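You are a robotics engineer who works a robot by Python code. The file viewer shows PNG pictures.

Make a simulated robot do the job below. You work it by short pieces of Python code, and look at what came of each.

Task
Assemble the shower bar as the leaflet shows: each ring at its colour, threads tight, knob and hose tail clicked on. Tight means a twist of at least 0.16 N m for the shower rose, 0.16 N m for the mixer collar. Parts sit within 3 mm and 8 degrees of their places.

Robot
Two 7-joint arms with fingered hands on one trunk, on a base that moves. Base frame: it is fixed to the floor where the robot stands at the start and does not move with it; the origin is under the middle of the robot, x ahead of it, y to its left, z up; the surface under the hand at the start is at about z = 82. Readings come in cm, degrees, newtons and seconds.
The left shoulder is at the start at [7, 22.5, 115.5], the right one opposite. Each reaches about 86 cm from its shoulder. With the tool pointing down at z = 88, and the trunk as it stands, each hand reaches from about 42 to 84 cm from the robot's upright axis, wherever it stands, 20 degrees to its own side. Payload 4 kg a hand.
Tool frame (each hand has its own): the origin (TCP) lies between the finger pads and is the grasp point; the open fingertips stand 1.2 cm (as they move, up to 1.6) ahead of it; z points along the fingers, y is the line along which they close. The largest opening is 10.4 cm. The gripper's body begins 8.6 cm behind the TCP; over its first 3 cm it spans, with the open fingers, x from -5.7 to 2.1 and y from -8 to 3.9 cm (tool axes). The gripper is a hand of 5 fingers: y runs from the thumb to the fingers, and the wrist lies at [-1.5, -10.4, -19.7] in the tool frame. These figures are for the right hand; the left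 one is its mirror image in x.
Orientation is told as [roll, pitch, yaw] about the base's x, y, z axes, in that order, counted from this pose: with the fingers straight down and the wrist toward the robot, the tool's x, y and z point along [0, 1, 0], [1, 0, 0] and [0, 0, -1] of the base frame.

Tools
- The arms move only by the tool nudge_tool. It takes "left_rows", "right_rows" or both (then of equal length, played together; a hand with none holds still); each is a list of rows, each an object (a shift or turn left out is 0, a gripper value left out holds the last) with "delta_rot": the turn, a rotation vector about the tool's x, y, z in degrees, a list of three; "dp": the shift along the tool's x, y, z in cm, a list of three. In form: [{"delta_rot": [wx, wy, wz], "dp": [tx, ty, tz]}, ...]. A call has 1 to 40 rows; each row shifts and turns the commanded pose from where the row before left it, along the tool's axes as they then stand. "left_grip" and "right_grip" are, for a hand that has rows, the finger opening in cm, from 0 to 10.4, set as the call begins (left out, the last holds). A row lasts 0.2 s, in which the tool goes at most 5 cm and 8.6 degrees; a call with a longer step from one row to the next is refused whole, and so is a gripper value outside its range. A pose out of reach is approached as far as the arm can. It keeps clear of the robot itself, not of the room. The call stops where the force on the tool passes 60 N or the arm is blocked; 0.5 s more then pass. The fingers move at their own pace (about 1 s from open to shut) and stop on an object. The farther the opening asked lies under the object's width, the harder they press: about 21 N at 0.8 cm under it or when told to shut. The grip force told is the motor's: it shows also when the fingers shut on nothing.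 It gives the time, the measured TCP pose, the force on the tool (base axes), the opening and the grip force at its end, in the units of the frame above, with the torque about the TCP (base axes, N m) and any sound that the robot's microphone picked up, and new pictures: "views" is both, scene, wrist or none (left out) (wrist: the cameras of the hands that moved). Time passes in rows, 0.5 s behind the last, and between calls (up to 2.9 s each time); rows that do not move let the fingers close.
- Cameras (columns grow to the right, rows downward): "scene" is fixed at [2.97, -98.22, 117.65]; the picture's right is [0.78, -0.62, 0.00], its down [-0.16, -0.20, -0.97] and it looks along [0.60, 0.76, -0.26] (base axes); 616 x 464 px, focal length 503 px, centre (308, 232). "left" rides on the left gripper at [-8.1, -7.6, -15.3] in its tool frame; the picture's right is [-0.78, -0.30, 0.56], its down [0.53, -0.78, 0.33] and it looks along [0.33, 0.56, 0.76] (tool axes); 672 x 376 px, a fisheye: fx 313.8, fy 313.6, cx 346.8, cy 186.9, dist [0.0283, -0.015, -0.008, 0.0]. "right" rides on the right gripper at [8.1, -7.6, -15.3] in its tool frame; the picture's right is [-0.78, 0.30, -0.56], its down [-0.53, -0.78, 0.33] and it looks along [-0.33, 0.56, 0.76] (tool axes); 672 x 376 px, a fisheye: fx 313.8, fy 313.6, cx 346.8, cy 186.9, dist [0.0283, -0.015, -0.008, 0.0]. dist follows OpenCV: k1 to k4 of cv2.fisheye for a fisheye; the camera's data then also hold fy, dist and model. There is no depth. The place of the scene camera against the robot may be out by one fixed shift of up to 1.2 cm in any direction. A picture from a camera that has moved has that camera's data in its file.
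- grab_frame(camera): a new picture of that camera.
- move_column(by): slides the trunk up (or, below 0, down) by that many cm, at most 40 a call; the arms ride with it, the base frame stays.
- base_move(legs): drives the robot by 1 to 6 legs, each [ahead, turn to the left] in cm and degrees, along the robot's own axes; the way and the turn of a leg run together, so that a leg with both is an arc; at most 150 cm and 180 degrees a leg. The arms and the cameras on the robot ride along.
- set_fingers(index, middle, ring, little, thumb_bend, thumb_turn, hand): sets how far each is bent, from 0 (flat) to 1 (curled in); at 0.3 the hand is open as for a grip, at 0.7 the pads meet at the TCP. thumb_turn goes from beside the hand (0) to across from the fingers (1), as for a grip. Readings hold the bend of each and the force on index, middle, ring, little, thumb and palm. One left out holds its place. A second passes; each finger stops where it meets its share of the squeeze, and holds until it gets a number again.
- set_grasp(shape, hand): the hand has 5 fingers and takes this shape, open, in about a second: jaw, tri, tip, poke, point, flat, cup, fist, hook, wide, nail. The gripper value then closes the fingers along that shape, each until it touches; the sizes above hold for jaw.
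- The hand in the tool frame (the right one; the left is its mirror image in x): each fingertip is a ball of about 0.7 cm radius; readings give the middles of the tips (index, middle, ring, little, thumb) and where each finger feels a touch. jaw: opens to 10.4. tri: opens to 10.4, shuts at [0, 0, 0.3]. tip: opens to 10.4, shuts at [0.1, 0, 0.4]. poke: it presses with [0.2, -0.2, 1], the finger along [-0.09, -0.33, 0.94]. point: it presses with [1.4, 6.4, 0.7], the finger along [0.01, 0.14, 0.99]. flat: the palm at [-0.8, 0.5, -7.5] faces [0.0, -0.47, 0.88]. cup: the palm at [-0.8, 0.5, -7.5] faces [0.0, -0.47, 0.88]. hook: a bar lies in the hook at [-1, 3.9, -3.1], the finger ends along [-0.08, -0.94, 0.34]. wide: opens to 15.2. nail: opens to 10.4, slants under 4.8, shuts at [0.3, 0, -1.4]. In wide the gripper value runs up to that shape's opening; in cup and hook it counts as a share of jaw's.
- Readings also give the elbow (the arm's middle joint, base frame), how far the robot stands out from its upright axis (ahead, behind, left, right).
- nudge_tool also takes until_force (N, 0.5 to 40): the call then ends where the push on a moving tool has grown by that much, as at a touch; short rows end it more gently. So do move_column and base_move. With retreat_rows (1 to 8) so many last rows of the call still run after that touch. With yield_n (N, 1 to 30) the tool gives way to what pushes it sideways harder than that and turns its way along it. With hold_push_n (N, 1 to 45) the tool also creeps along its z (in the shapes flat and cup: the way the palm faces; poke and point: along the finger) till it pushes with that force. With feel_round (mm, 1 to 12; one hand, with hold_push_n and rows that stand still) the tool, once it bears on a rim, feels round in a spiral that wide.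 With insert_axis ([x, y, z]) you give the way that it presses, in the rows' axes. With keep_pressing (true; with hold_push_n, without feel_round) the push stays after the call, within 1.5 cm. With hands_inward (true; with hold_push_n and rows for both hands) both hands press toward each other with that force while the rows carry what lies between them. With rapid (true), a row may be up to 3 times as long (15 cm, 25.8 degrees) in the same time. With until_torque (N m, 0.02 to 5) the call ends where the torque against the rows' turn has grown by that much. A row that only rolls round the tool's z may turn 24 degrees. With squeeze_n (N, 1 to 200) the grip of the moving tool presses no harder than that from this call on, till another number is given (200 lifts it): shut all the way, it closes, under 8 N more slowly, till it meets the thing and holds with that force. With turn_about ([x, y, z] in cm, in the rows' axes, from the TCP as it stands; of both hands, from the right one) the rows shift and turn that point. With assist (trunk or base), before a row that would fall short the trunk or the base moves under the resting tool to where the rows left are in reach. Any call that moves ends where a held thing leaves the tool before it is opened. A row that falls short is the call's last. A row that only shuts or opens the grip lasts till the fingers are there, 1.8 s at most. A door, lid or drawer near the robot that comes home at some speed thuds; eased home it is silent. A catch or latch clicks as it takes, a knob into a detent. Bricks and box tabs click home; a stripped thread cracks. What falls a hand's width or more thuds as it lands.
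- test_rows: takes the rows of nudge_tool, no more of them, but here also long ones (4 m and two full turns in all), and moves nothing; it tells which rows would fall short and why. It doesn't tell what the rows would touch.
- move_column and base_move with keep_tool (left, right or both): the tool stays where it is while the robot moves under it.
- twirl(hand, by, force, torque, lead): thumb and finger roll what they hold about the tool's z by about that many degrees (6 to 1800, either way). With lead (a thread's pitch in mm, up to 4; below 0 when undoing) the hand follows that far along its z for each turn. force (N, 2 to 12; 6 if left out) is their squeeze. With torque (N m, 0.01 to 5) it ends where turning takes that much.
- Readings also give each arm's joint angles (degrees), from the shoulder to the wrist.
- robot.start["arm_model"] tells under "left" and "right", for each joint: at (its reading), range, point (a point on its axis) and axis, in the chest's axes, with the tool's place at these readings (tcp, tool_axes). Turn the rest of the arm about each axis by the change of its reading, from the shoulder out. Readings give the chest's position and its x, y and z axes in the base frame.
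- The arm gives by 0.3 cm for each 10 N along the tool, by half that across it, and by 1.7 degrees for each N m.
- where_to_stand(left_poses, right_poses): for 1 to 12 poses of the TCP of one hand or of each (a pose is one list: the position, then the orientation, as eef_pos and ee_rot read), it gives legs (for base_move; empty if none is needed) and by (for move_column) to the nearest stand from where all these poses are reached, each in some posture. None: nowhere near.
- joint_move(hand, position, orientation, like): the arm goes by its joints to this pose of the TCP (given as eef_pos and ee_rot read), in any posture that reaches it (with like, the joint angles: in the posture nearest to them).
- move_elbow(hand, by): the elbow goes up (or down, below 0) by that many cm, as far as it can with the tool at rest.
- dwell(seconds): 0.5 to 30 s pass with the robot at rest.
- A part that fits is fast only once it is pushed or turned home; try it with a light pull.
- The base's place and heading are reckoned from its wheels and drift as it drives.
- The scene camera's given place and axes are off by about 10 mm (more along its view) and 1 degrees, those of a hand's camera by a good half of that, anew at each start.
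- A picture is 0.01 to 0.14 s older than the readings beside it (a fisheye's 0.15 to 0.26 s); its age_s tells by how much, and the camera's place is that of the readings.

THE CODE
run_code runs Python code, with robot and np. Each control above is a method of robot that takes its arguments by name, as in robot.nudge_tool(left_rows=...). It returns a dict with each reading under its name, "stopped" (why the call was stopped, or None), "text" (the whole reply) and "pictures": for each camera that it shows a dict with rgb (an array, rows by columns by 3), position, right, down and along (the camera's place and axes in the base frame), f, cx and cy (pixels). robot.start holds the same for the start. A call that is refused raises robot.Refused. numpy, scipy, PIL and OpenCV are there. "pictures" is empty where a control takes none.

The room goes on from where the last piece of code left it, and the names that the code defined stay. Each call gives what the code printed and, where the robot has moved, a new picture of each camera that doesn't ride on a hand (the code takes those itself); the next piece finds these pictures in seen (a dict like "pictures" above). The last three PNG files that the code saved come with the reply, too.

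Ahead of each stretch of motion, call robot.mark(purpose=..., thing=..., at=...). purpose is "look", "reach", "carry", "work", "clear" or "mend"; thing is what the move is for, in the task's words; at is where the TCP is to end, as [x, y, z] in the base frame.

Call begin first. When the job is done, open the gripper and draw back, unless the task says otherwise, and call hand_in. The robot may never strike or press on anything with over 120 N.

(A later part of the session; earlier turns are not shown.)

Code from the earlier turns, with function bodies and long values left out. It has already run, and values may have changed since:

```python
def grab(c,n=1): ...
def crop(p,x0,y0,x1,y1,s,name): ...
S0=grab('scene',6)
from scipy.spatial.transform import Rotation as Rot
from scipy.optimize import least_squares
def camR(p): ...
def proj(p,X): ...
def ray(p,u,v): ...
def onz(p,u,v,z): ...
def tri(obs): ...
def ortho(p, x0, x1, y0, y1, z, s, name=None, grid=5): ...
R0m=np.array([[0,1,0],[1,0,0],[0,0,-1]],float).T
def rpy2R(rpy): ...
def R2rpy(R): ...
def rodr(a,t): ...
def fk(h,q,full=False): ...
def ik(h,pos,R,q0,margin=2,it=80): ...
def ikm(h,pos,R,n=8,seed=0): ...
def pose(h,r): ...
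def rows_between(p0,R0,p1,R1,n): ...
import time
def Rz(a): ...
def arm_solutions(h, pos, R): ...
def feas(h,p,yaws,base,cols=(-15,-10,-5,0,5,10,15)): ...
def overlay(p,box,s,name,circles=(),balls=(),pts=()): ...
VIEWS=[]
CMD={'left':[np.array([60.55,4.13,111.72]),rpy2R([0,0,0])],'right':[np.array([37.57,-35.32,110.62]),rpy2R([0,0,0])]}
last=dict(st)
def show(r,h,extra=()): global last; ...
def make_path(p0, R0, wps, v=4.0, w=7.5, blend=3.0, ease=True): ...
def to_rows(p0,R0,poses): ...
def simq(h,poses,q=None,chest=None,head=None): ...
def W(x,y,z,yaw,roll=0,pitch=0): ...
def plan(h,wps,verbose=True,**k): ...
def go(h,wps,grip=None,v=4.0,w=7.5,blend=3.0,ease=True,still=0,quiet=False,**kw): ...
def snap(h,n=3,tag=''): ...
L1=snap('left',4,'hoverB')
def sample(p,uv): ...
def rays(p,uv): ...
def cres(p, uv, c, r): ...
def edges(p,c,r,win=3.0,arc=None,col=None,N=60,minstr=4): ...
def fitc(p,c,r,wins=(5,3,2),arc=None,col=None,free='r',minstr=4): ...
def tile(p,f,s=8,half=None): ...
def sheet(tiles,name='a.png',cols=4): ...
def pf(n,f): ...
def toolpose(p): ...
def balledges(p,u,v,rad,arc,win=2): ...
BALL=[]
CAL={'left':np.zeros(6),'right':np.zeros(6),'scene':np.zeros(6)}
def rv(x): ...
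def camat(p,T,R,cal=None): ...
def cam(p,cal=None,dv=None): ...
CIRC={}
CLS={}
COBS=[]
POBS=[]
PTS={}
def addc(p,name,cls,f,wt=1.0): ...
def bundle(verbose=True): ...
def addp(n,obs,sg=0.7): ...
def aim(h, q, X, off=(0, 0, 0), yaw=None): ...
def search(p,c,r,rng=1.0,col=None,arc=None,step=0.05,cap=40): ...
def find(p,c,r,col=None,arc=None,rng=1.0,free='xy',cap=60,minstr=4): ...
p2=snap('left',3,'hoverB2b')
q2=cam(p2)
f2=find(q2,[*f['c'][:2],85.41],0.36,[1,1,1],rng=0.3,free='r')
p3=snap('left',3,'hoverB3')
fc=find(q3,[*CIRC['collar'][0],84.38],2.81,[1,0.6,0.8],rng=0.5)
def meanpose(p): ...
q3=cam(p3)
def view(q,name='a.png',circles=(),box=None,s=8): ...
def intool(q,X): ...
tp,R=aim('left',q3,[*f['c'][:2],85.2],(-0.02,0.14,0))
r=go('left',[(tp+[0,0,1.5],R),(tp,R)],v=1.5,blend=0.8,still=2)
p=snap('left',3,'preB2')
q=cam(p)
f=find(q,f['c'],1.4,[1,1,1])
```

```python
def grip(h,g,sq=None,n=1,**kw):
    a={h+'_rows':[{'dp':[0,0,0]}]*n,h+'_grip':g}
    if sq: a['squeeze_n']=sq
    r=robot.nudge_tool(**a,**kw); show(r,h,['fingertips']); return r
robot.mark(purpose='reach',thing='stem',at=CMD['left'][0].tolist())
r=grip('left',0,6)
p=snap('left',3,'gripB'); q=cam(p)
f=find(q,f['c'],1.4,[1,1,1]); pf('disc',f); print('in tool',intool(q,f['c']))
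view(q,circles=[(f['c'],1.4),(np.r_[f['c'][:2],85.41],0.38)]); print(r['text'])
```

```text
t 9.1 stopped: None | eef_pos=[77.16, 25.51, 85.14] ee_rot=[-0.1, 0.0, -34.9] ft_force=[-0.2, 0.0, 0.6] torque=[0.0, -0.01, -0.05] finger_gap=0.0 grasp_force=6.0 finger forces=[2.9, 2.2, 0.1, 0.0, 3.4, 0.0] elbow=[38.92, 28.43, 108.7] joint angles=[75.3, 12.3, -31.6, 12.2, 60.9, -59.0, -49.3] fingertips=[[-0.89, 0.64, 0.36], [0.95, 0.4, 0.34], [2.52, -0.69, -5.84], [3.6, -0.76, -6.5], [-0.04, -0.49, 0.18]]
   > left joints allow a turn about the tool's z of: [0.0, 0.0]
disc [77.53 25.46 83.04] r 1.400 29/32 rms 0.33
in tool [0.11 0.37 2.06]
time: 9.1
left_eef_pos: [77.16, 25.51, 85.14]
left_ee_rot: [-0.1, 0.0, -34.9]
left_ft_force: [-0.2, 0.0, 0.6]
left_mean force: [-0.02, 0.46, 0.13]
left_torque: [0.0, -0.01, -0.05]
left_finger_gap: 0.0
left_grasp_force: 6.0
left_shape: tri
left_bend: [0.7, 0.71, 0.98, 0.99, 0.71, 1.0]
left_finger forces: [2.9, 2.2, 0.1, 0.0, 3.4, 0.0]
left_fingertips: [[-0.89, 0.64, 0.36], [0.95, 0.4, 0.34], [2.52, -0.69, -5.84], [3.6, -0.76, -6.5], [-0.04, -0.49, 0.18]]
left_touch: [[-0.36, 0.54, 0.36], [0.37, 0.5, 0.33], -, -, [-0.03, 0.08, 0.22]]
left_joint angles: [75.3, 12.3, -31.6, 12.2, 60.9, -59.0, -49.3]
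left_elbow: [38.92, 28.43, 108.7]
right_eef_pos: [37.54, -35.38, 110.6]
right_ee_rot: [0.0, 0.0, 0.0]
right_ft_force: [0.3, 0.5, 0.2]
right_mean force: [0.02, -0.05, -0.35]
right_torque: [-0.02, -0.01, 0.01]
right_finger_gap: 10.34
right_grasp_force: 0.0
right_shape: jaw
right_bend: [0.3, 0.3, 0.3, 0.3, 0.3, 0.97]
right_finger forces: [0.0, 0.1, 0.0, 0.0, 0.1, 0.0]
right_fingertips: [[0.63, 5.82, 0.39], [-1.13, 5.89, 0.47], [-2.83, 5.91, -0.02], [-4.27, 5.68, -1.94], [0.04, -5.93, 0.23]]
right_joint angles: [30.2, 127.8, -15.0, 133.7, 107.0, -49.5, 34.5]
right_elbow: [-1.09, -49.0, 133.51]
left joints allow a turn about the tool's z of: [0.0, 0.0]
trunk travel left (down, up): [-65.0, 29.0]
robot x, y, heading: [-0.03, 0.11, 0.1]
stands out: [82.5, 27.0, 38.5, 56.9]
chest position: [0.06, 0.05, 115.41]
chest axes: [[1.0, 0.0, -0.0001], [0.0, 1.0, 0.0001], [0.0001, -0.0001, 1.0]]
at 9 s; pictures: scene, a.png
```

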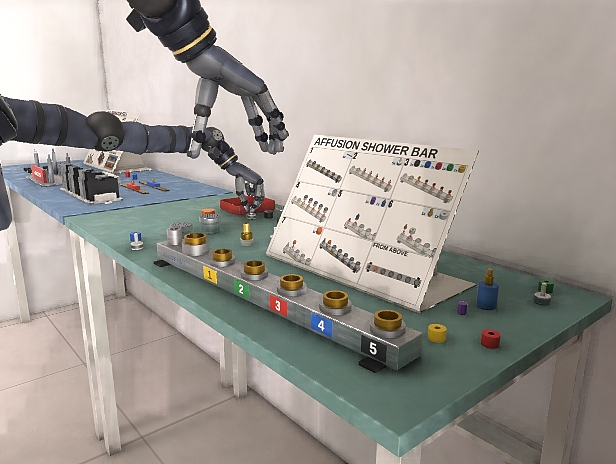

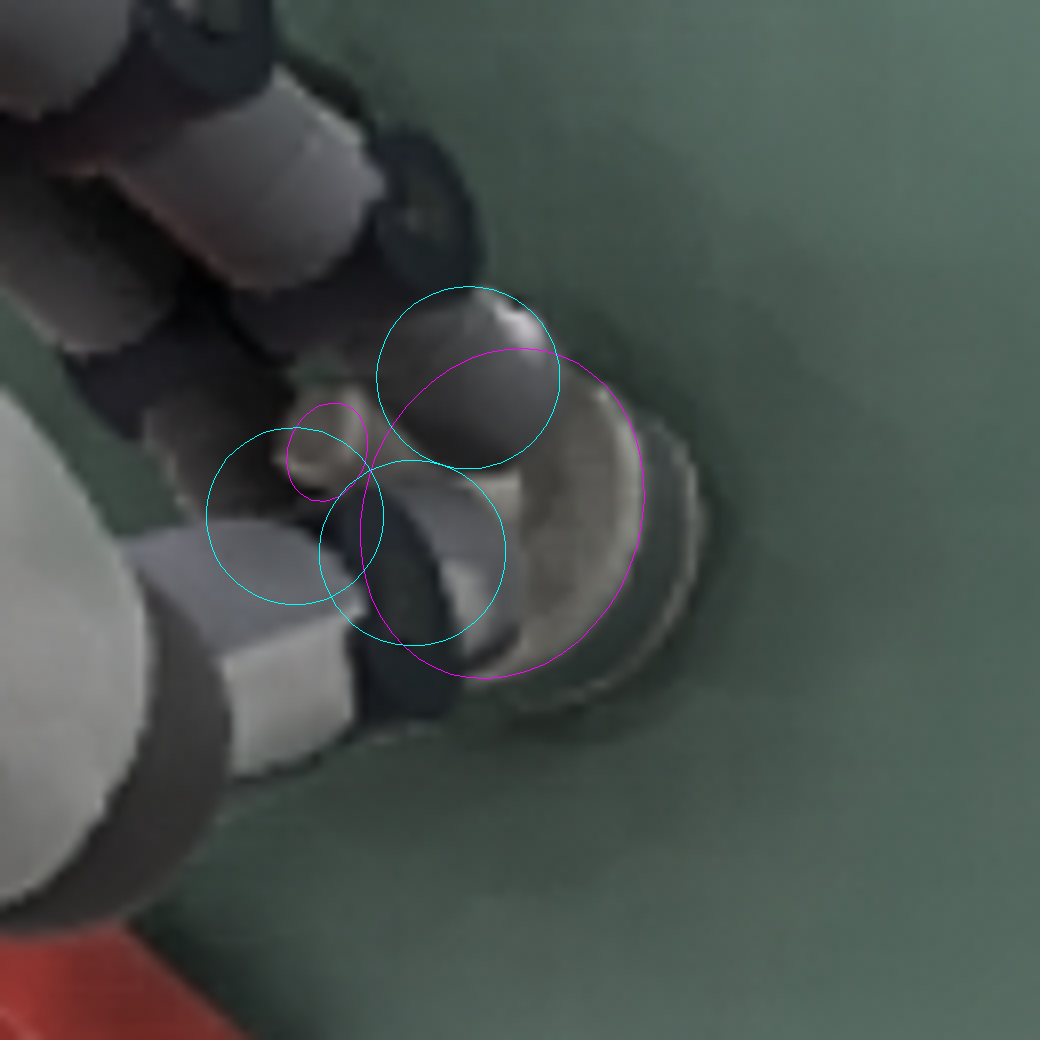

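```python
c=CMD['left'][0]
for yaw in (-45,-60,-75):
    _=plan('left',[W(c[0]-1,c[1],93.5,-35),W(56,0,94.5,(yaw-35)/2),W(47.4,-23.9,93,yaw)])
```

```text
rows 18 maxerr 0.02 min elbow z 97.6 end q [ 58. -16. -60.  81.  29. -86.  29.] elbow [ 34.  12. 100.]
every row is in reach
rows 18 maxerr 0.02 min elbow z 97.8 end q [ 58. -15. -58.  79.  39. -81.  13.] elbow [ 34.  13. 100.]
every row is in reach
rows 18 maxerr 0.02 min elbow z 98.1 end q [ 60. -14. -56.  75.  50. -79.  -5.] elbow [ 35.  13. 100.]
every row is in reach
at 9 s; pictures: scene
```

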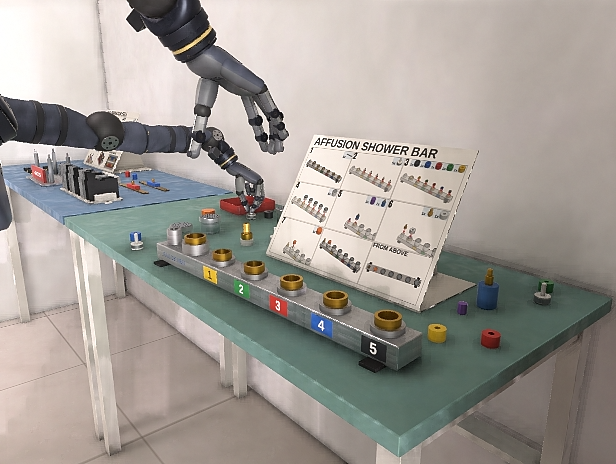

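```python
robot.mark(purpose='carry',thing='stem',at=[47.5,-24,89.5])
r=go('left',[W(c[0]-0.5,c[1],93.5,-35),W(56,0,95,-47),W(47.35,-23.9,94.5,-60)],still=2)
print(r['left_fingertips'],r.get('left_touch'))
p=snap('left',3,'overS2'); q=cam(p); print(q['T'],toolpose(p)[0],p['cmd'][0])
overlay(q,(0,0,672,376),2.2,'a.png',circles=[(np.r_[CIRC[n][0],CLS[CIRC[n][1]][0]],CLS[CIRC[n][1]][1]) for n in ['S1','S2','S3','S4','mix']])
Xd=q['T']+q['R']@[0.11,0.37,2.06]
f=find(q,Xd,1.4,[1,1,1],rng=0.5); pf('disc',f); print(intool(q,f['c']))
view(q,'b.png',circles=[(f['c'],1.4)],box=(300,190,430,320))
```

```text
t 13.5 stopped: None | eef_pos=[47.38, -23.73, 94.47] ee_rot=[0.0, -0.1, -60.0] ft_force=[-0.9, -0.5, -0.3] torque=[-0.01, 0.02, -0.01] finger_gap=0.0 grasp_force=6.5 finger forces=[2.8, 3.2, 0.0, 0.0, 2.0, 0.1] elbow=[37.85, 15.54, 106.74] joint angles=[73.2, -8.6, -73.2, 80.4, 54.9, -71.2, 24.2]
   > left joints allow a turn about the tool's z of: [60.0, -50.0]
[[-0.78, 0.34, 0.27], [0.84, 0.26, 0.25], [2.53, -0.37, -6.52], [3.71, -0.51, -7.12], [-0.1, -0.28, 0.13]] [[-0.37, 0.68, -0.06], [0.41, 0.63, -0.03], None, None, [0.12, 0.27, 0.23]]
[ 47.35 -23.88  94.5 ] [ 47.33 -23.97  94.54] [ 47.35 -23.9   94.5 ]
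disc [ 47.27 -24.48  92.44] r 1.400 33/37 rms 0.33
[-0.37  0.47  2.06]
at 14 s; pictures: scene, a.png, b.png
```

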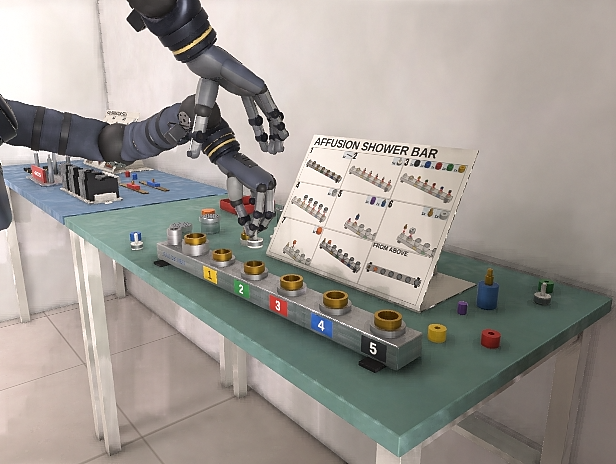

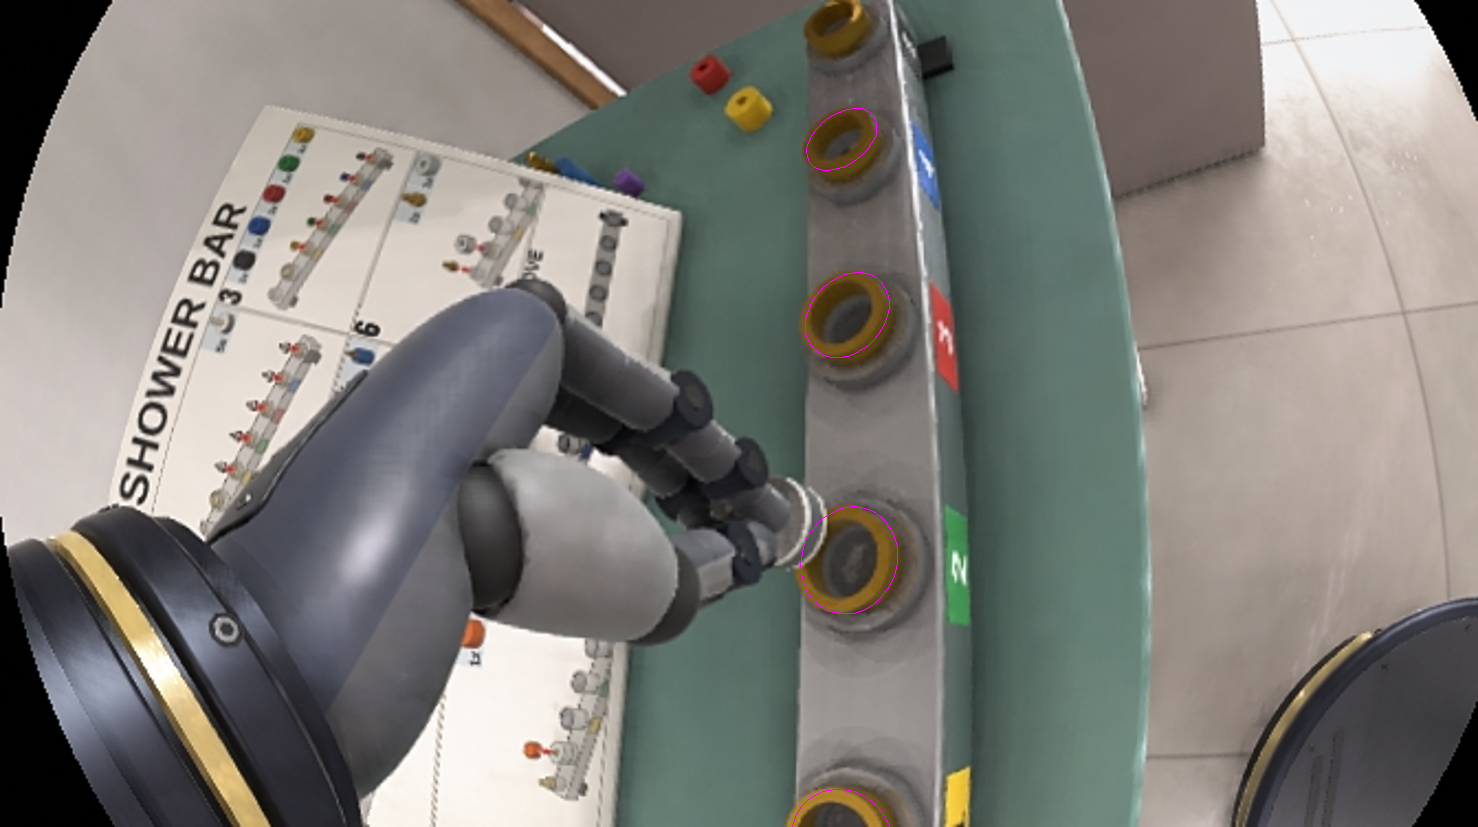

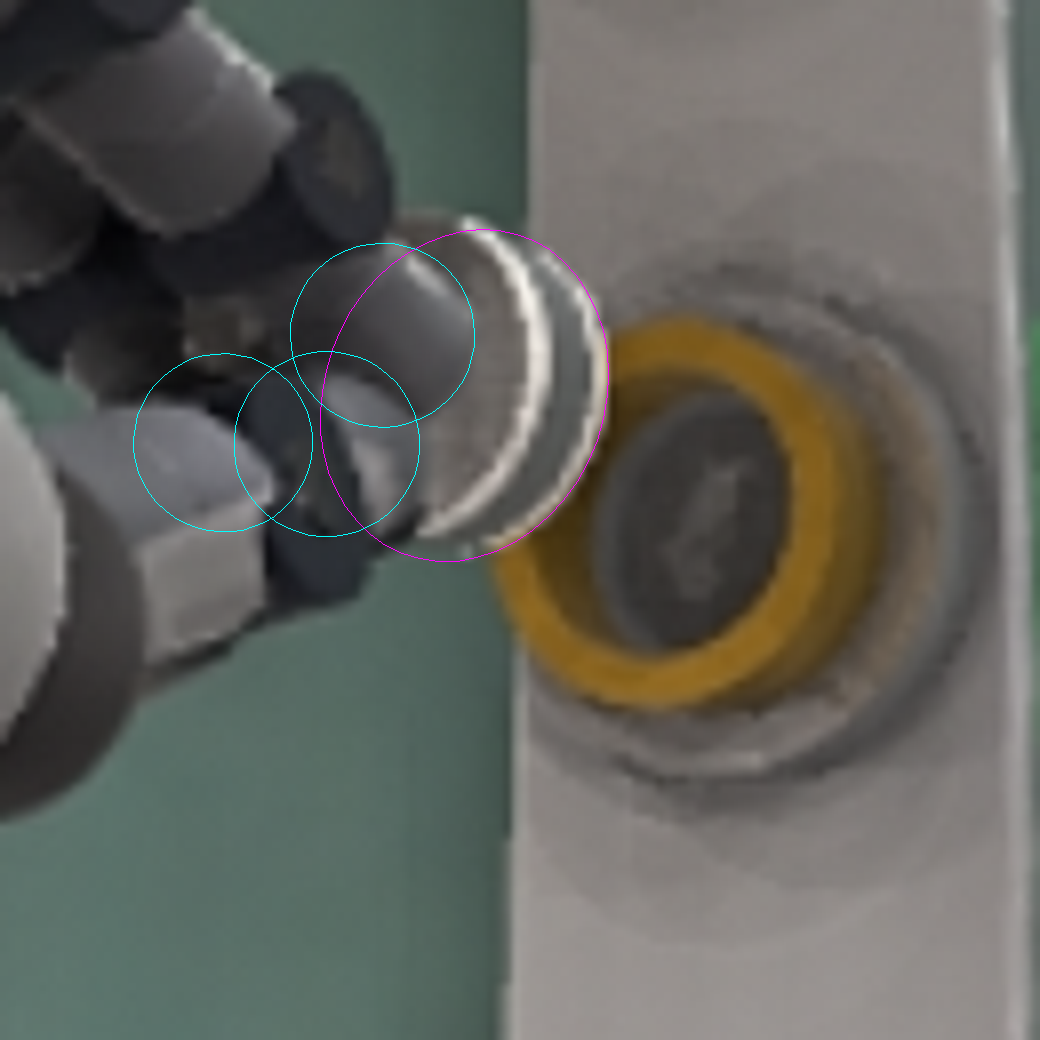

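```python
def tcam(p): return camat(p,np.zeros(3),rpy2R([0,0,0]))   # camera in an upright frame at the TCP: X=tool y, Y=tool x, Z=-tool z
def t2u(v): return R0m@np.array(v,float)
def u2t(v): return R0m.T@np.array(v,float)
u=tcam(p)
ft=fitc(u,t2u([0.04,0.88,2.06]),1.4,wins=(1.5,1.2),arc=(165,330),col=[1,1,1],free='xy',minstr=6); pf('top',ft); print(u2t(ft['c']))
fb=fitc(u,t2u([0.04,0.88,3.15]),1.4,wins=(1.5,1.2),arc=(165,300),col=[1,1,1],free='xy',minstr=6); pf('bot',fb); print(u2t(fb['c']))
fo=find(q,[*CIRC['S2'][0],87.88],1.93,[1,0.7,-0.6],rng=0.4,free='r'); pf('S2 outer',fo)
fi=find(q,fo['c'],1.45,[-1,-0.7,0],rng=0.1,free='r'); pf('S2 inner',fi)
f3=find(q,[*CIRC['S3'][0],87.88],1.93,[1,0.7,-0.6],rng=0.4,free='r'); pf('S3 outer',f3)
print(intool(q,fi['c']),intool(q,fo['c']))
sheet([tile(u,ft),tile(u,fb),tile(q,fo),tile(q,fi),tile(q,f3)])
S=grab('scene',3); crop(S,225,205,285,290,10,'b.png')
```

```text
top [ 0.88  0.04 -2.06] r 1.400 25/27 rms 0.25
[0.04 0.88 2.06]
bot [ 0.95  0.06 -3.15] r 1.400 22/22 rms 0.22
[0.06 0.95 3.15]
S2 outer [ 47.79 -24.23  87.88] r 1.928 50/52 rms 0.32
S2 inner [ 47.79 -24.22  87.88] r 1.445 49/50 rms 0.17
S3 outer [ 48.91 -34.21  87.88] r 1.927 51/58 rms 0.25
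[0.21 0.49 6.63] [0.21 0.5  6.63]
at 14 s; pictures: a.png, b.png
```

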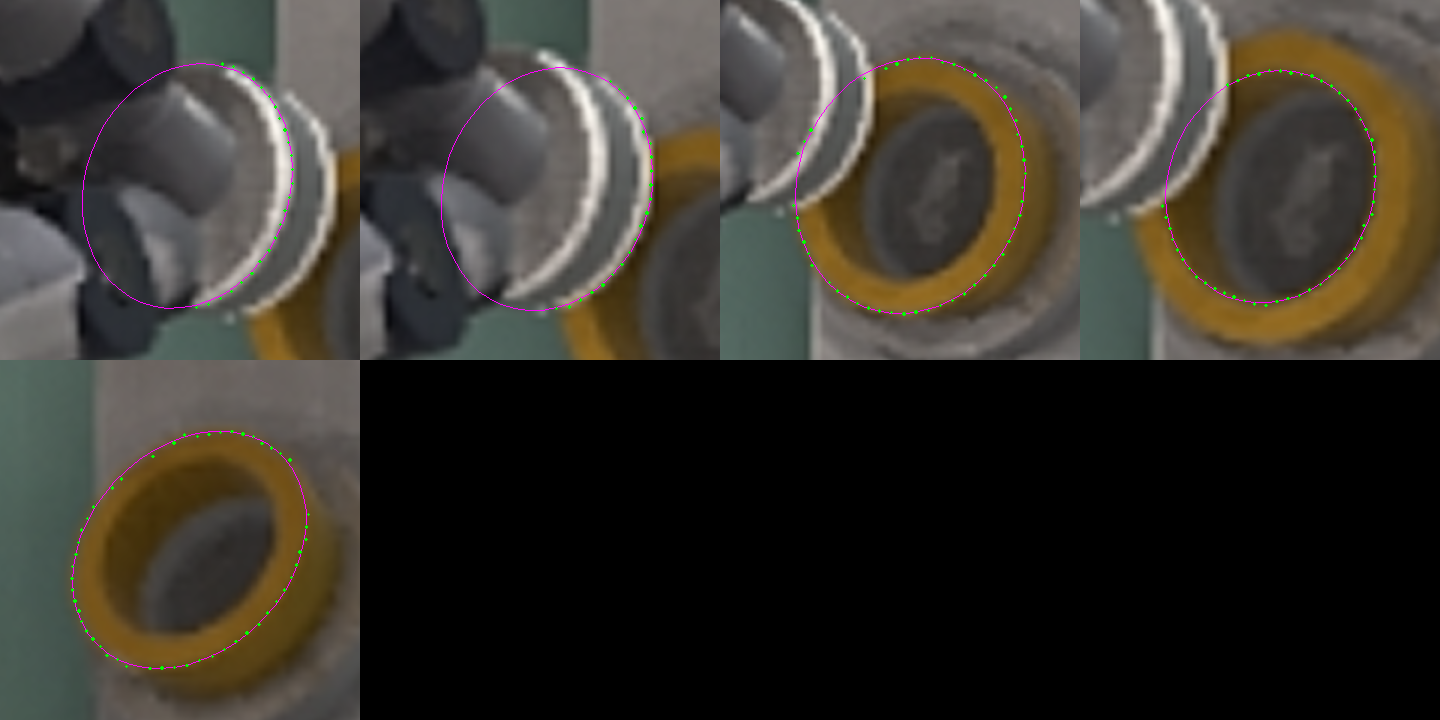

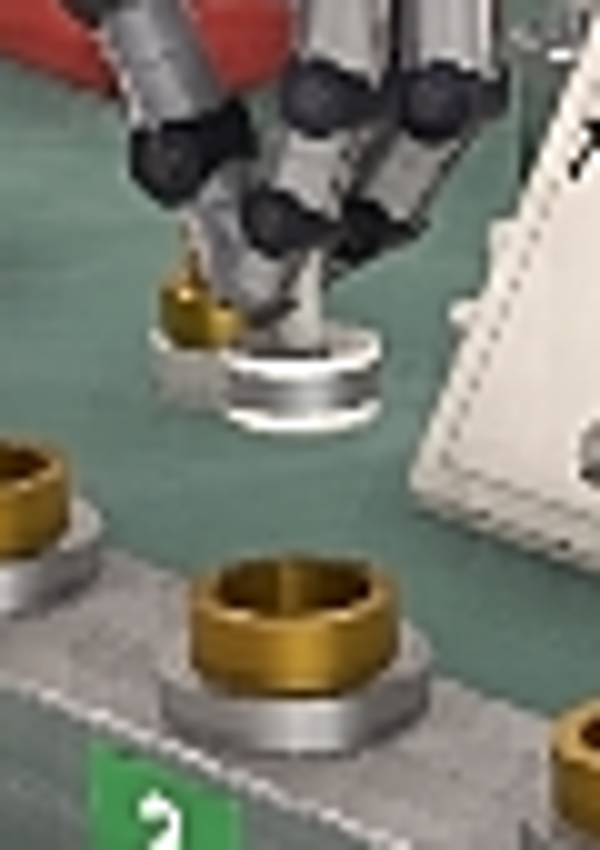

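```python
def cpos(n): return np.r_[CIRC[n][0],CLS[CIRC[n][1]][0]]
def crad(n): return CLS[CIRC[n][1]][1]
YB=[1,0.7,-0.6]
V={v['tag']:v for v in VIEWS if v['hand']=='left'}
tiles=[]
def addview(p,items):
    q=cam(p)
    for n,col,*more in items:
        if n in CIRC: c,r_,cls=cpos(n),crad(n),CIRC[n][1]
        else: c,r_,cls=more
        try:
            f=find(q,c,r_,col,rng=0.5,free='r'); pf(p['tag']+' '+n,f)
            if f['n']>=15 and abs(f['r']-r_)<0.12: addc(p,n,cls,f); tiles.append(tile(q,f))
        except Exception as e: print(n,'fail',e)
addview(V['overS2'],[('S1',YB),('S2',YB),('S3',YB),('S4',YB),('S5',YB,[50.9,-54,87.88],1.93,'sock')])
CC=[1,0.6,0.8]
addview(V['hoverB3'],[('collar',CC),('collar_h',[-1,-1,-1]),('rose3',None),('discC',[1,1,1]),('discB2',[1,1,1],[77.25,25.5,83.04],1.4,'disc')])
addview(V['preB2'],[('collar',CC),('collar_h',[-1,-1,-1]),('rose3',None),('discB2',[1,1,1])])
sheet(tiles,cols=5)
addp('S5',[(S0,387.5,315.0)],0.5)
crop(V['overS2'],100,10,380,110,5,'b.png')
```

```text
overS2 S1 [ 46.69 -14.23  87.88] r 1.916 23/24 rms 0.10
overS2 S2 [ 47.79 -24.23  87.88] r 1.928 50/52 rms 0.32
overS2 S3 [ 48.91 -34.21  87.88] r 1.927 51/58 rms 0.25
overS2 S4 [ 49.82 -44.16  87.88] r 1.960 27/35 rms 0.38
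overS2 S5 [ 51.29 -54.26  87.88] r 2.084 12/13 rms 0.24
hoverB3 collar [77.97  4.85 84.38] r 2.804 60/60 rms 0.12
hoverB3 collar_h [77.97  4.84 84.38] r 0.832 60/60 rms 0.10
hoverB3 rose3 [83.04 15.63 86.04] r 2.395 60/60 rms 0.24
hoverB3 discC [70.26  2.13 83.04] r 1.396 48/49 rms 0.15
hoverB3 discB2 [77.24 25.49 83.04] r 1.400 58/59 rms 0.30
preB2 collar [77.96  4.93 84.38] r 2.807 27/28 rms 0.10
preB2 collar_h [77.93  4.5  84.38] r 1.238 17/17 rms 0.22
preB2 rose3 [83.06 15.74 86.04] r 2.392 60/60 rms 0.22
preB2 discB2 [77.29 25.66 83.04] r 1.403 50/50 rms 0.40
at 14 s; pictures: a.png, b.png
```

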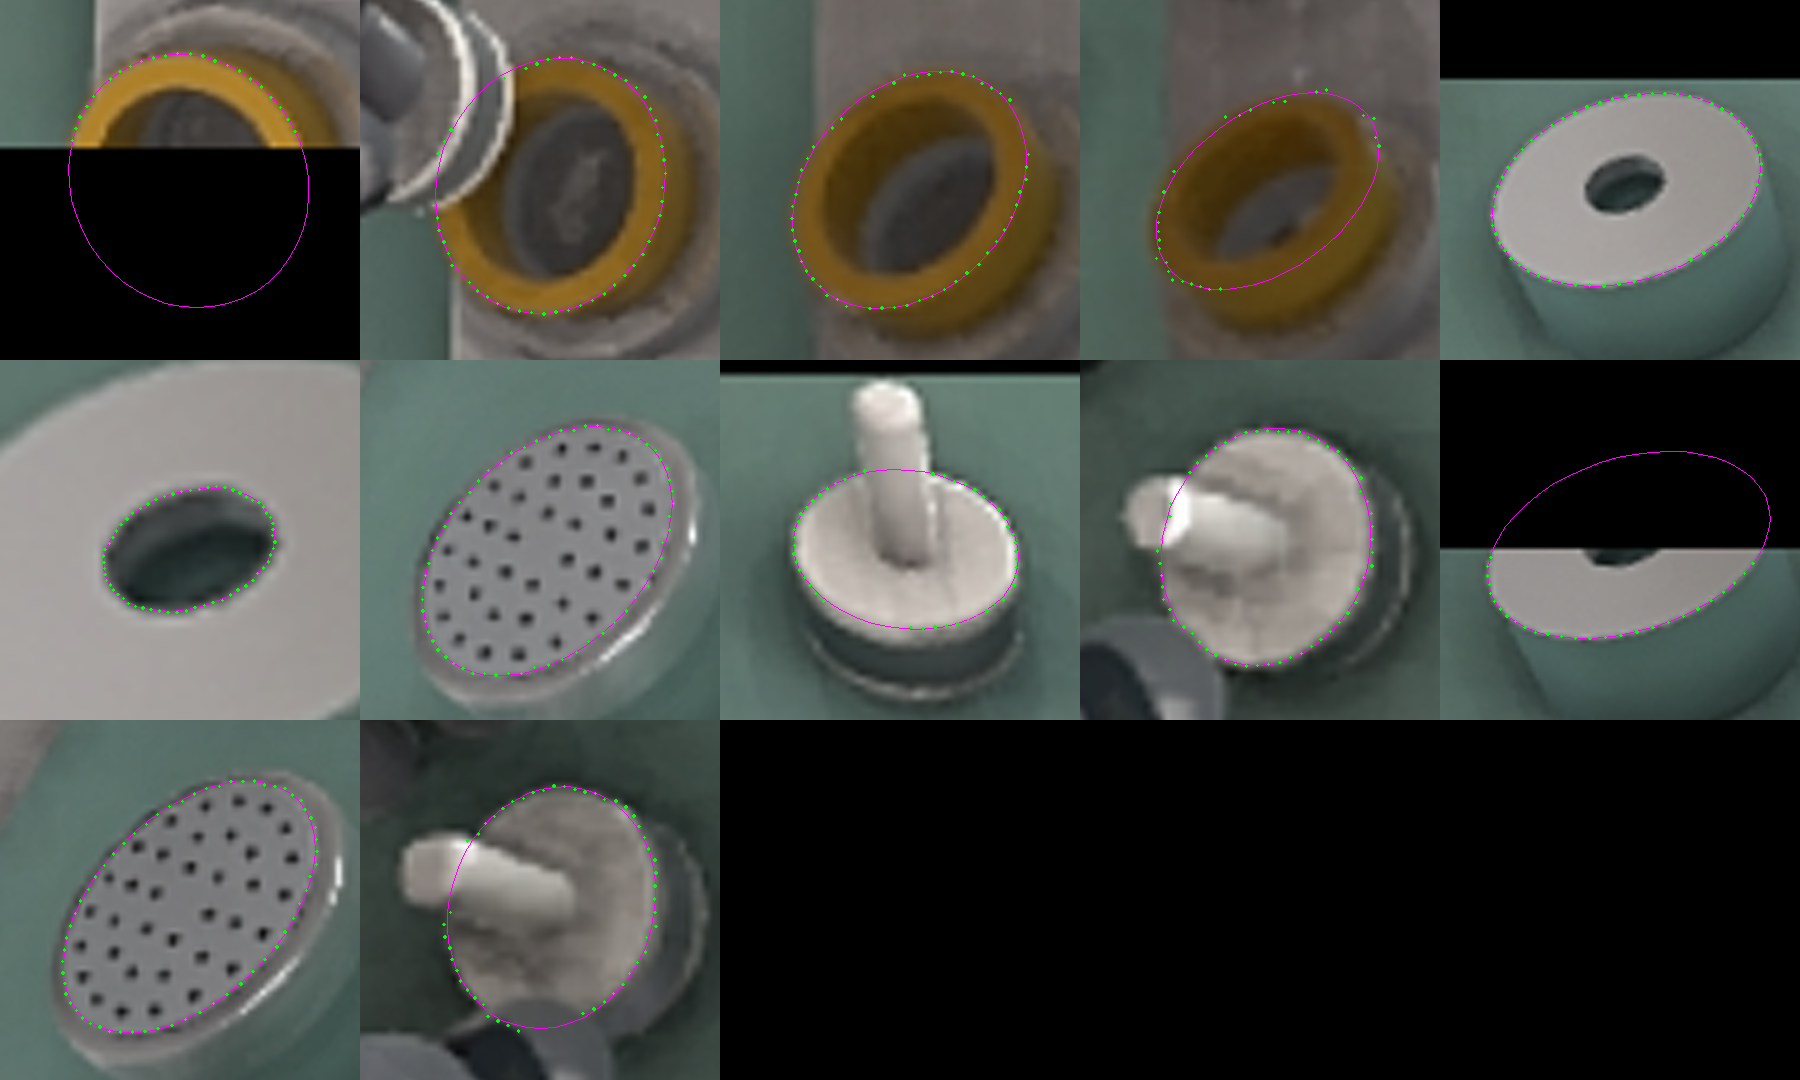

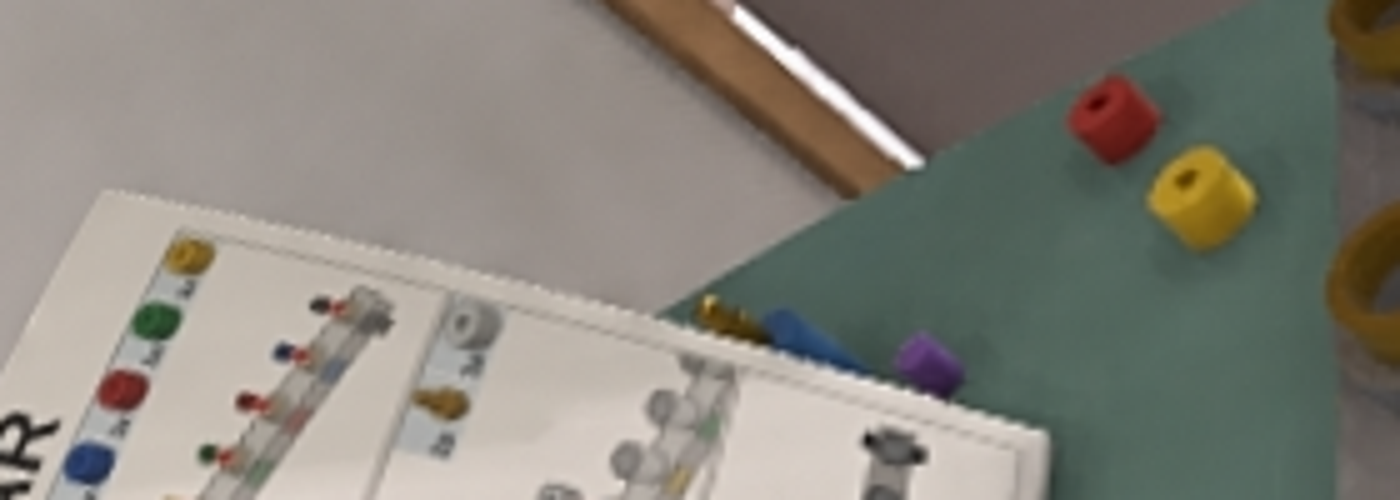

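```python
PTS.pop('S5',None); POBS[:]=[o for o in POBS if o[1]!='S5']; COBS[:]=[o for o in COBS if not(o[0] is V['overS2'] and o[1]=='S4')]
addp('yellow',[(V['overS2'],336.7,45.3)],0.5); addp('red',[(V['overS2'],319.1,30.1)],0.5); addp('leafTR',[(V['overS2'],120.1,47.5)],1.0)
L1['sig']=[.2,.2,.2,.3,.3,.3]
def bundle(verbose=True,nfev=15):
    views=[]
    for o in COBS+POBS:
        if o[0].get('hand') and not any(o[0] is v for v in views): views.append(o[0])
    for v in views: cam(v)
    cn=list(CIRC); kn=list(CLS); pn=list(PTS)
    x0=np.concatenate([CAL['left'],CAL['right'],CAL['scene']]+[v.get('dv',np.zeros(6)) for v in views]+[CIRC[n][0] for n in cn]+[CLS[k] for k in kn]+[PTS[n] for n in pn])
    iv=18; ic=iv+6*len(views); ik_=ic+2*len(cn); ip=ik_+2*len(kn)
    vi={id(v):iv+6*i for i,v in enumerate(views)}; hi={'left':0,'right':6,None:12}
    def cidx(p): return list(range(hi[p.get('hand')],hi[p.get('hand')]+6))+(list(range(vi[id(p)],vi[id(p)]+6)) if id(p) in vi else [])
    def gc(p,y): return cam(p,y[:6],y[6:12]) if id(p) in vi else cam(p,y[:6])
    def nidx(n):
        i=cn.index(n); k=kn.index(CIRC[n][1]); return [ic+2*i,ic+2*i+1,ik_+2*k,ik_+2*k+1]
    B=[(list(range(18)),lambda y:y/np.array([.4,.4,.4,.5,.5,.5]*2+[1]*6))]
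    for v in views: B.append((list(range(vi[id(v)],vi[id(v)]+6)),lambda y,v=v:y/np.array(v.get('sig',[.06,.06,.06,.07,.07,.07]))))
    n0=len(B)
    for p,n,uv,wt in COBS: B.append((cidx(p)+nidx(n),lambda y,p=p,uv=uv,wt=wt:cres(gc(p,y),uv,y[-4:-1],y[-1])*wt/0.6))
    for p,n,uv,sg in POBS: B.append((cidx(p)+(nidx(n)[:3] if n in CIRC else list(range(ip+3*pn.index(n),ip+3*pn.index(n)+3))),lambda y,p=p,uv=uv,sg=sg:(proj(gc(p,y),y[-3:])-uv)/sg))
    def fb(y,p,tip,uv):
        q=camat(p,np.zeros(3),np.eye(3),y); return (np.linalg.norm(np.cross(rays(q,uv),tip-q['position']),axis=1)-0.7)/0.25
    for p,tip,uv in BALL: B.append((list(range(hi[p['hand']],hi[p['hand']]+6)),lambda y,p=p,tip=tip,uv=uv:fb(y,p,tip,uv)))
    F=lambda x:np.concatenate([f(x[i]) for i,f in B])
    def J(x):
        out=[]
        for idx,f in B:
            y=x[idx]; r0=f(y); M=np.zeros((len(r0),len(x)))
            for j,i in enumerate(idx):
                y2=y.copy(); y2[j]+=1e-4; M[:,i]=(f(y2)-r0)/1e-4
            out.append(M)
        return np.vstack(out)
    s=least_squares(F,x0,J,loss='soft_l1',f_scale=2,x_scale=0.1,max_nfev=nfev,ftol=1e-4); x=s.x
    CAL['left'],CAL['right'],CAL['scene']=x[:6],x[6:12],x[12:18]
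    for i,v in enumerate(views): v['dv']=x[iv+6*i:iv+6*i+6]
    for i,n in enumerate(cn): CIRC[n][0]=x[ic+2*i:ic+2*i+2]
    for i,k in enumerate(kn): CLS[k]=x[ik_+2*i:ik_+2*i+2]
    for i,n in enumerate(pn): PTS[n]=x[ip+3*i:ip+3*i+3]
    sd=np.sqrt(np.diag(np.linalg.pinv(s.jac.T@s.jac)))
    if verbose:
        for i,h in enumerate(CAL): print(h,CAL[h],'+-',sd[6*i:6*i+6])
        print('dv',[(v['tag'],v['dv'].round(2).tolist()) for v in views if np.abs(v['dv']).max()>0.07])
        print({n:CIRC[n][0].round(2).tolist() for n in cn}); print({k:(CLS[k].round(2).tolist(),float(sd[ik_+2*i].round(2))) for i,k in enumerate(kn)}); print({n:PTS[n].round(2).tolist() for n in pn})
        R_=[f(x[i]) for i,f in B[n0:]]
        print('bad circ',[(o[0].get('tag'),o[1],round(float(np.sqrt(np.mean(a**2))*0.6),2)) for o,a in zip(COBS,R_) if np.sqrt(np.mean(a**2))*0.6>0.4],'bad pts',[(o[0].get('tag'),o[1],round(float(np.abs(a).max()),1)) for o,a in zip(POBS,R_[len(COBS):]) if np.abs(a).max()>1.3],'balls',[round(float(a.mean()*.25),2) for a in R_[len(COBS)+len(POBS):]])
t0=time.time(); bundle(); print(time.time()-t0)
p=V['overS2']; q=cam(p); u=tcam(p); qB=cam(V['preB2'])
zd=intool(qB,cpos('discB2'))[2]; print('disc z in tool',zd)
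ft=fitc(u,t2u([0.04,0.88,zd]),1.4,wins=(1.5,1.2),arc=(165,330),col=[1,1,1],free='xy',minstr=6); print(u2t(ft['c']), intool(q,cpos('S2')))
```

```text
left [-0.4  -0.46  0.27 -0.07 -0.04  0.03] +- [0.07 0.07 0.1  0.13 0.11 0.09]
right [ 0.14  0.    0.2  -0.17 -0.2   0.08] +- [0.1  0.1  0.11 0.21 0.17 0.13]
scene [-0.44  0.27  0.79 -1.02  0.51  0.45] +- [0.3  0.42 0.42 0.13 0.3  0.15]
dv [('hoverB', [-0.01, 0.08, 0.07, 0.05, 0.05, 0.02]), ('preB2', [0.01, -0.11, -0.04, -0.02, -0.01, 0.03])]
{'collar': [77.98, 4.9], 'collar_h': [77.99, 4.89], 'rose4': [90.03, 2.73], 'rose3': [83.01, 15.68], 'discB': [71.38, 23.04], 'discC': [70.29, 2.18], 'mix': [45.5, -4.8], 'S1': [46.56, -14.25], 'S2': [47.7, -24.2], 'S3': [48.83, -34.13], 'S4': [49.96, -44.04], 'discB2': [77.22, 25.53]}
{'collar': ([84.42, 2.8], 0.11), 'chole': ([84.4, 0.82], 0.11), 'rose': ([86.07, 2.38], 0.12), 'disc': ([83.07, 1.4], 0.11), 'mix': ([89.05, 2.24], 0.17), 'sock': ([87.92, 1.93], 0.16)}
{'pinB': [71.34, 23.03, 85.45], 'tail': [63.48, 4.68, 86.97], 'leafBL': [62.17, -5.78, 81.92], 'leafTL': [77.07, -4.55, 108.24], 'leafTR': [80.55, -46.45, 108.29], 'yellow': [60.84, -55.22, 83.66], 'red': [65.72, -61.25, 83.66], 'inlet': [44.42, 3.36, 89.1], 'black': [82.77, 24.22, 83.4]}
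bad circ [('start', 'rose4', 0.4), ('preB2', 'discB2', 0.42)] bad pts [] balls [-0.01, 0.0, -0.03, 0.01, -0.01, 0.08, -0.08, 0.0, 0.04, 0.0]
3.1817305088043213
disc z in tool 2.0017651392981968
[0.   0.85 2.  ] [0.16 0.46 6.53]
at 14 s; pictures: none, as the robot has not moved
```

```python
def rel(h,d): return CMD[h][0]+CMD[h][1]@np.array(d,float),CMD[h][1]
r=go('left',[rel('left',[0.16,-0.40,3.0])],v=1.2,still=2)
print(r['left_fingertips'],r.get('left_touch'))
p=snap('left',4,'rimS2'); q=cam(p); u=tcam(p)
ft=fitc(u,t2u([0.0,0.85,2.0]),1.4,wins=(2,1.2),arc=(165,330),col=[1,1,1],free='xy',minstr=6); pf('top',ft)
fo=fitc(q,cpos('S2'),1.93,wins=(2,1.2),arc=(100,260),col=YB,free='xy'); pf('S2',fo)
print(u2t(ft['c']),intool(q,fo['c']),intool(q,cpos('S2')))
view(q,'a.png',circles=[(q['T']+q['R']@u2t(ft['c']),1.4),(fo['c'],1.93),(fo['c'],1.45)],box=(320,190,420,290),s=10)
S=grab('scene',6); crop(S,234,240,274,285,20,'b.png')
```

```text
t 14.8 stopped: None | eef_pos=[47.18, -23.57, 91.5] ee_rot=[-0.1, -0.2, -60.0] ft_force=[0.1, -0.4, -0.8] torque=[-0.01, 0.0, 0.03] finger_gap=0.0 grasp_force=6.4 finger forces=[2.8, 3.0, 0.0, 0.0, 2.0, 0.0] elbow=[38.4, 16.85, 107.65] joint angles=[75.5, -6.3, -81.2, 80.8, 57.6, -64.0, 27.7]
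   > left joints allow a turn about the tool's z of: [60.0, -60.0]
[[-0.78, 0.34, 0.27], [0.84, 0.26, 0.25], [2.53, -0.37, -6.52], [3.71, -0.51, -7.12], [-0.1, -0.28, 0.13]] [[-0.45, 0.7, -0.09], [0.37, 0.62, 0.05], None, None, [0.06, 0.35, 0.25]]
top [ 0.85  0.01 -2.  ] r 1.400 24/24 rms 0.28
S2 [ 47.69 -24.24  87.92] r 1.930 10/11 rms 0.23
[0.01 0.85 2.  ] [0.01 0.82 3.55] [0.04 0.8  3.55]
at 15 s; pictures: scene, a.png, b.png
```

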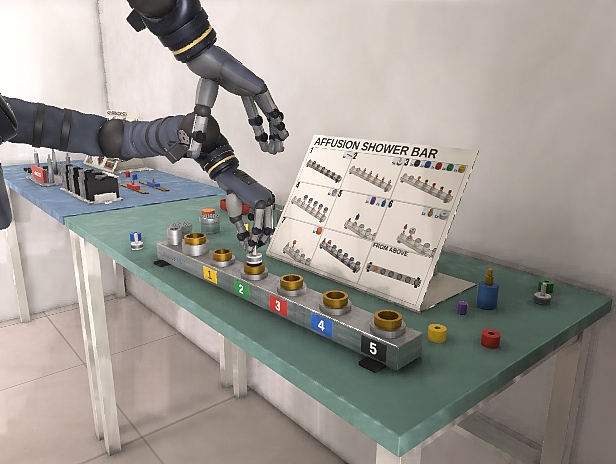

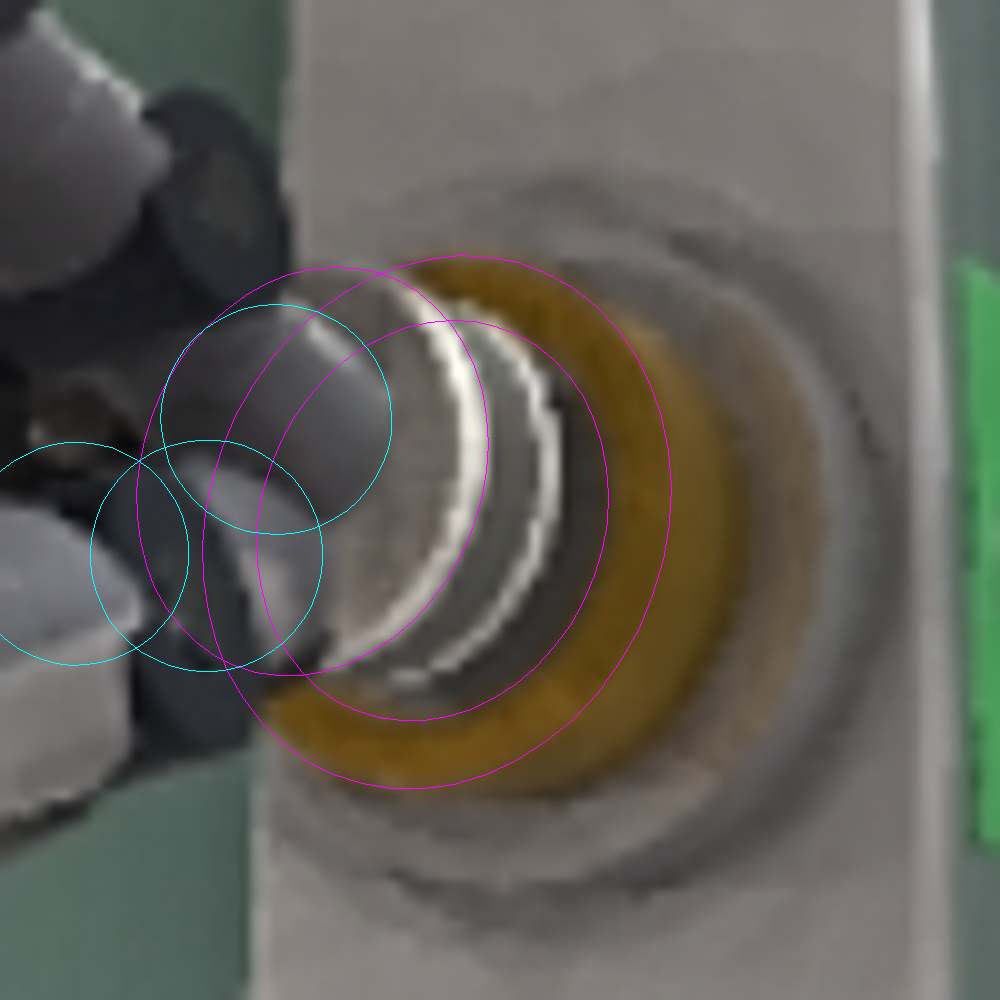

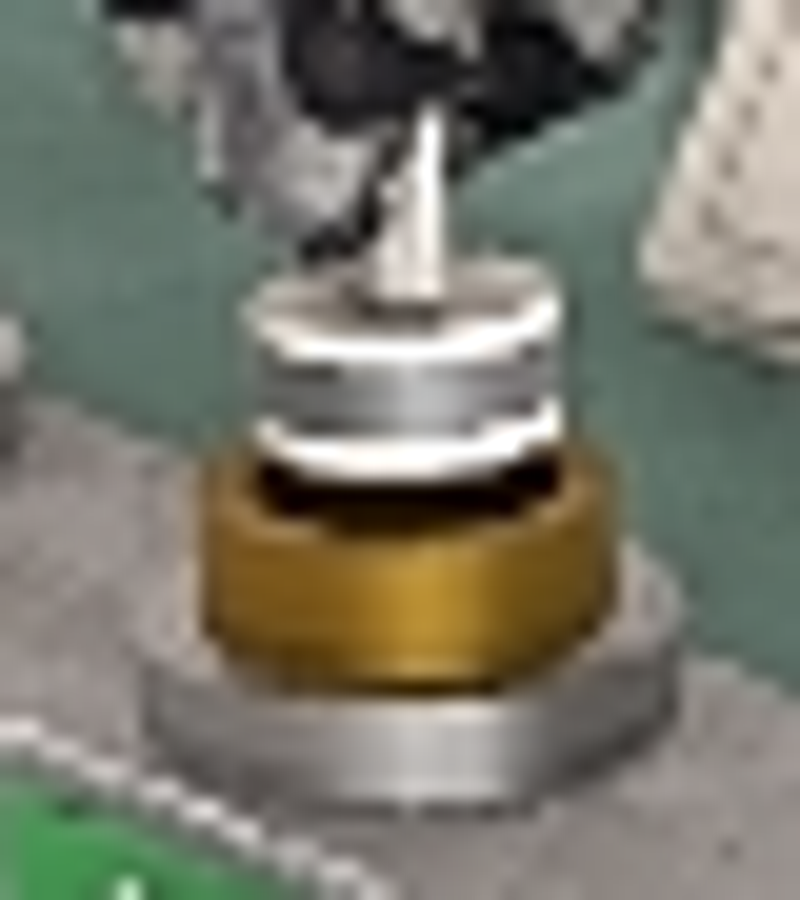

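```python
def push(h,d,n,F=2,**kw):
    d=np.array(d,float); p0=CMD[h][0].copy(); rd0=pose(h,last)[0]
    r=robot.nudge_tool(**{h+'_rows':[{'dp':[float(x) for x in d/n]}]*n},until_force=F,**kw); show(r,h)
    if r['stopped']: CMD[h][0]=p0+(pose(h,last)[0]-rd0)
    else: CMD[h][0]=p0+CMD[h][1]@d
    return r
r=push('left',[0,0,2.3],8,2)
print(r['left_fingertips'],r.get('left_touch'))
p=snap('left',2,'inS2'); q=cam(p); view(q,'a.png',box=(310,190,410,290),s=8)
S=grab('scene',3); crop(S,234,240,274,285,16,'b.png')
```

```text
t 16.7 stopped: None | eef_pos=[47.33, -23.54, 89.31] ee_rot=[0.0, -0.1, -60.0] ft_force=[-1.2, -0.6, 1.0] torque=[0.02, -0.01, -0.03] finger_gap=0.0 grasp_force=5.7 finger forces=[2.8, 3.9, 0.0, 0.0, 2.1, 0.0] elbow=[38.45, 16.99, 107.97] joint angles=[76.2, -6.0, -85.5, 80.0, 58.3, -60.0, 29.2]
   > left joints allow a turn about the tool's z of: [60.0, -60.0]
[[-0.78, 0.34, 0.27], [0.84, 0.26, 0.25], [2.53, -0.37, -6.52], [3.71, -0.51, -7.12], [-0.1, -0.28, 0.13]] [[-0.41, 0.74, -0.15], [0.52, 0.49, 0.18], None, None, [0.06, 0.31, 0.2]]
at 17 s; pictures: scene, a.png, b.png
```

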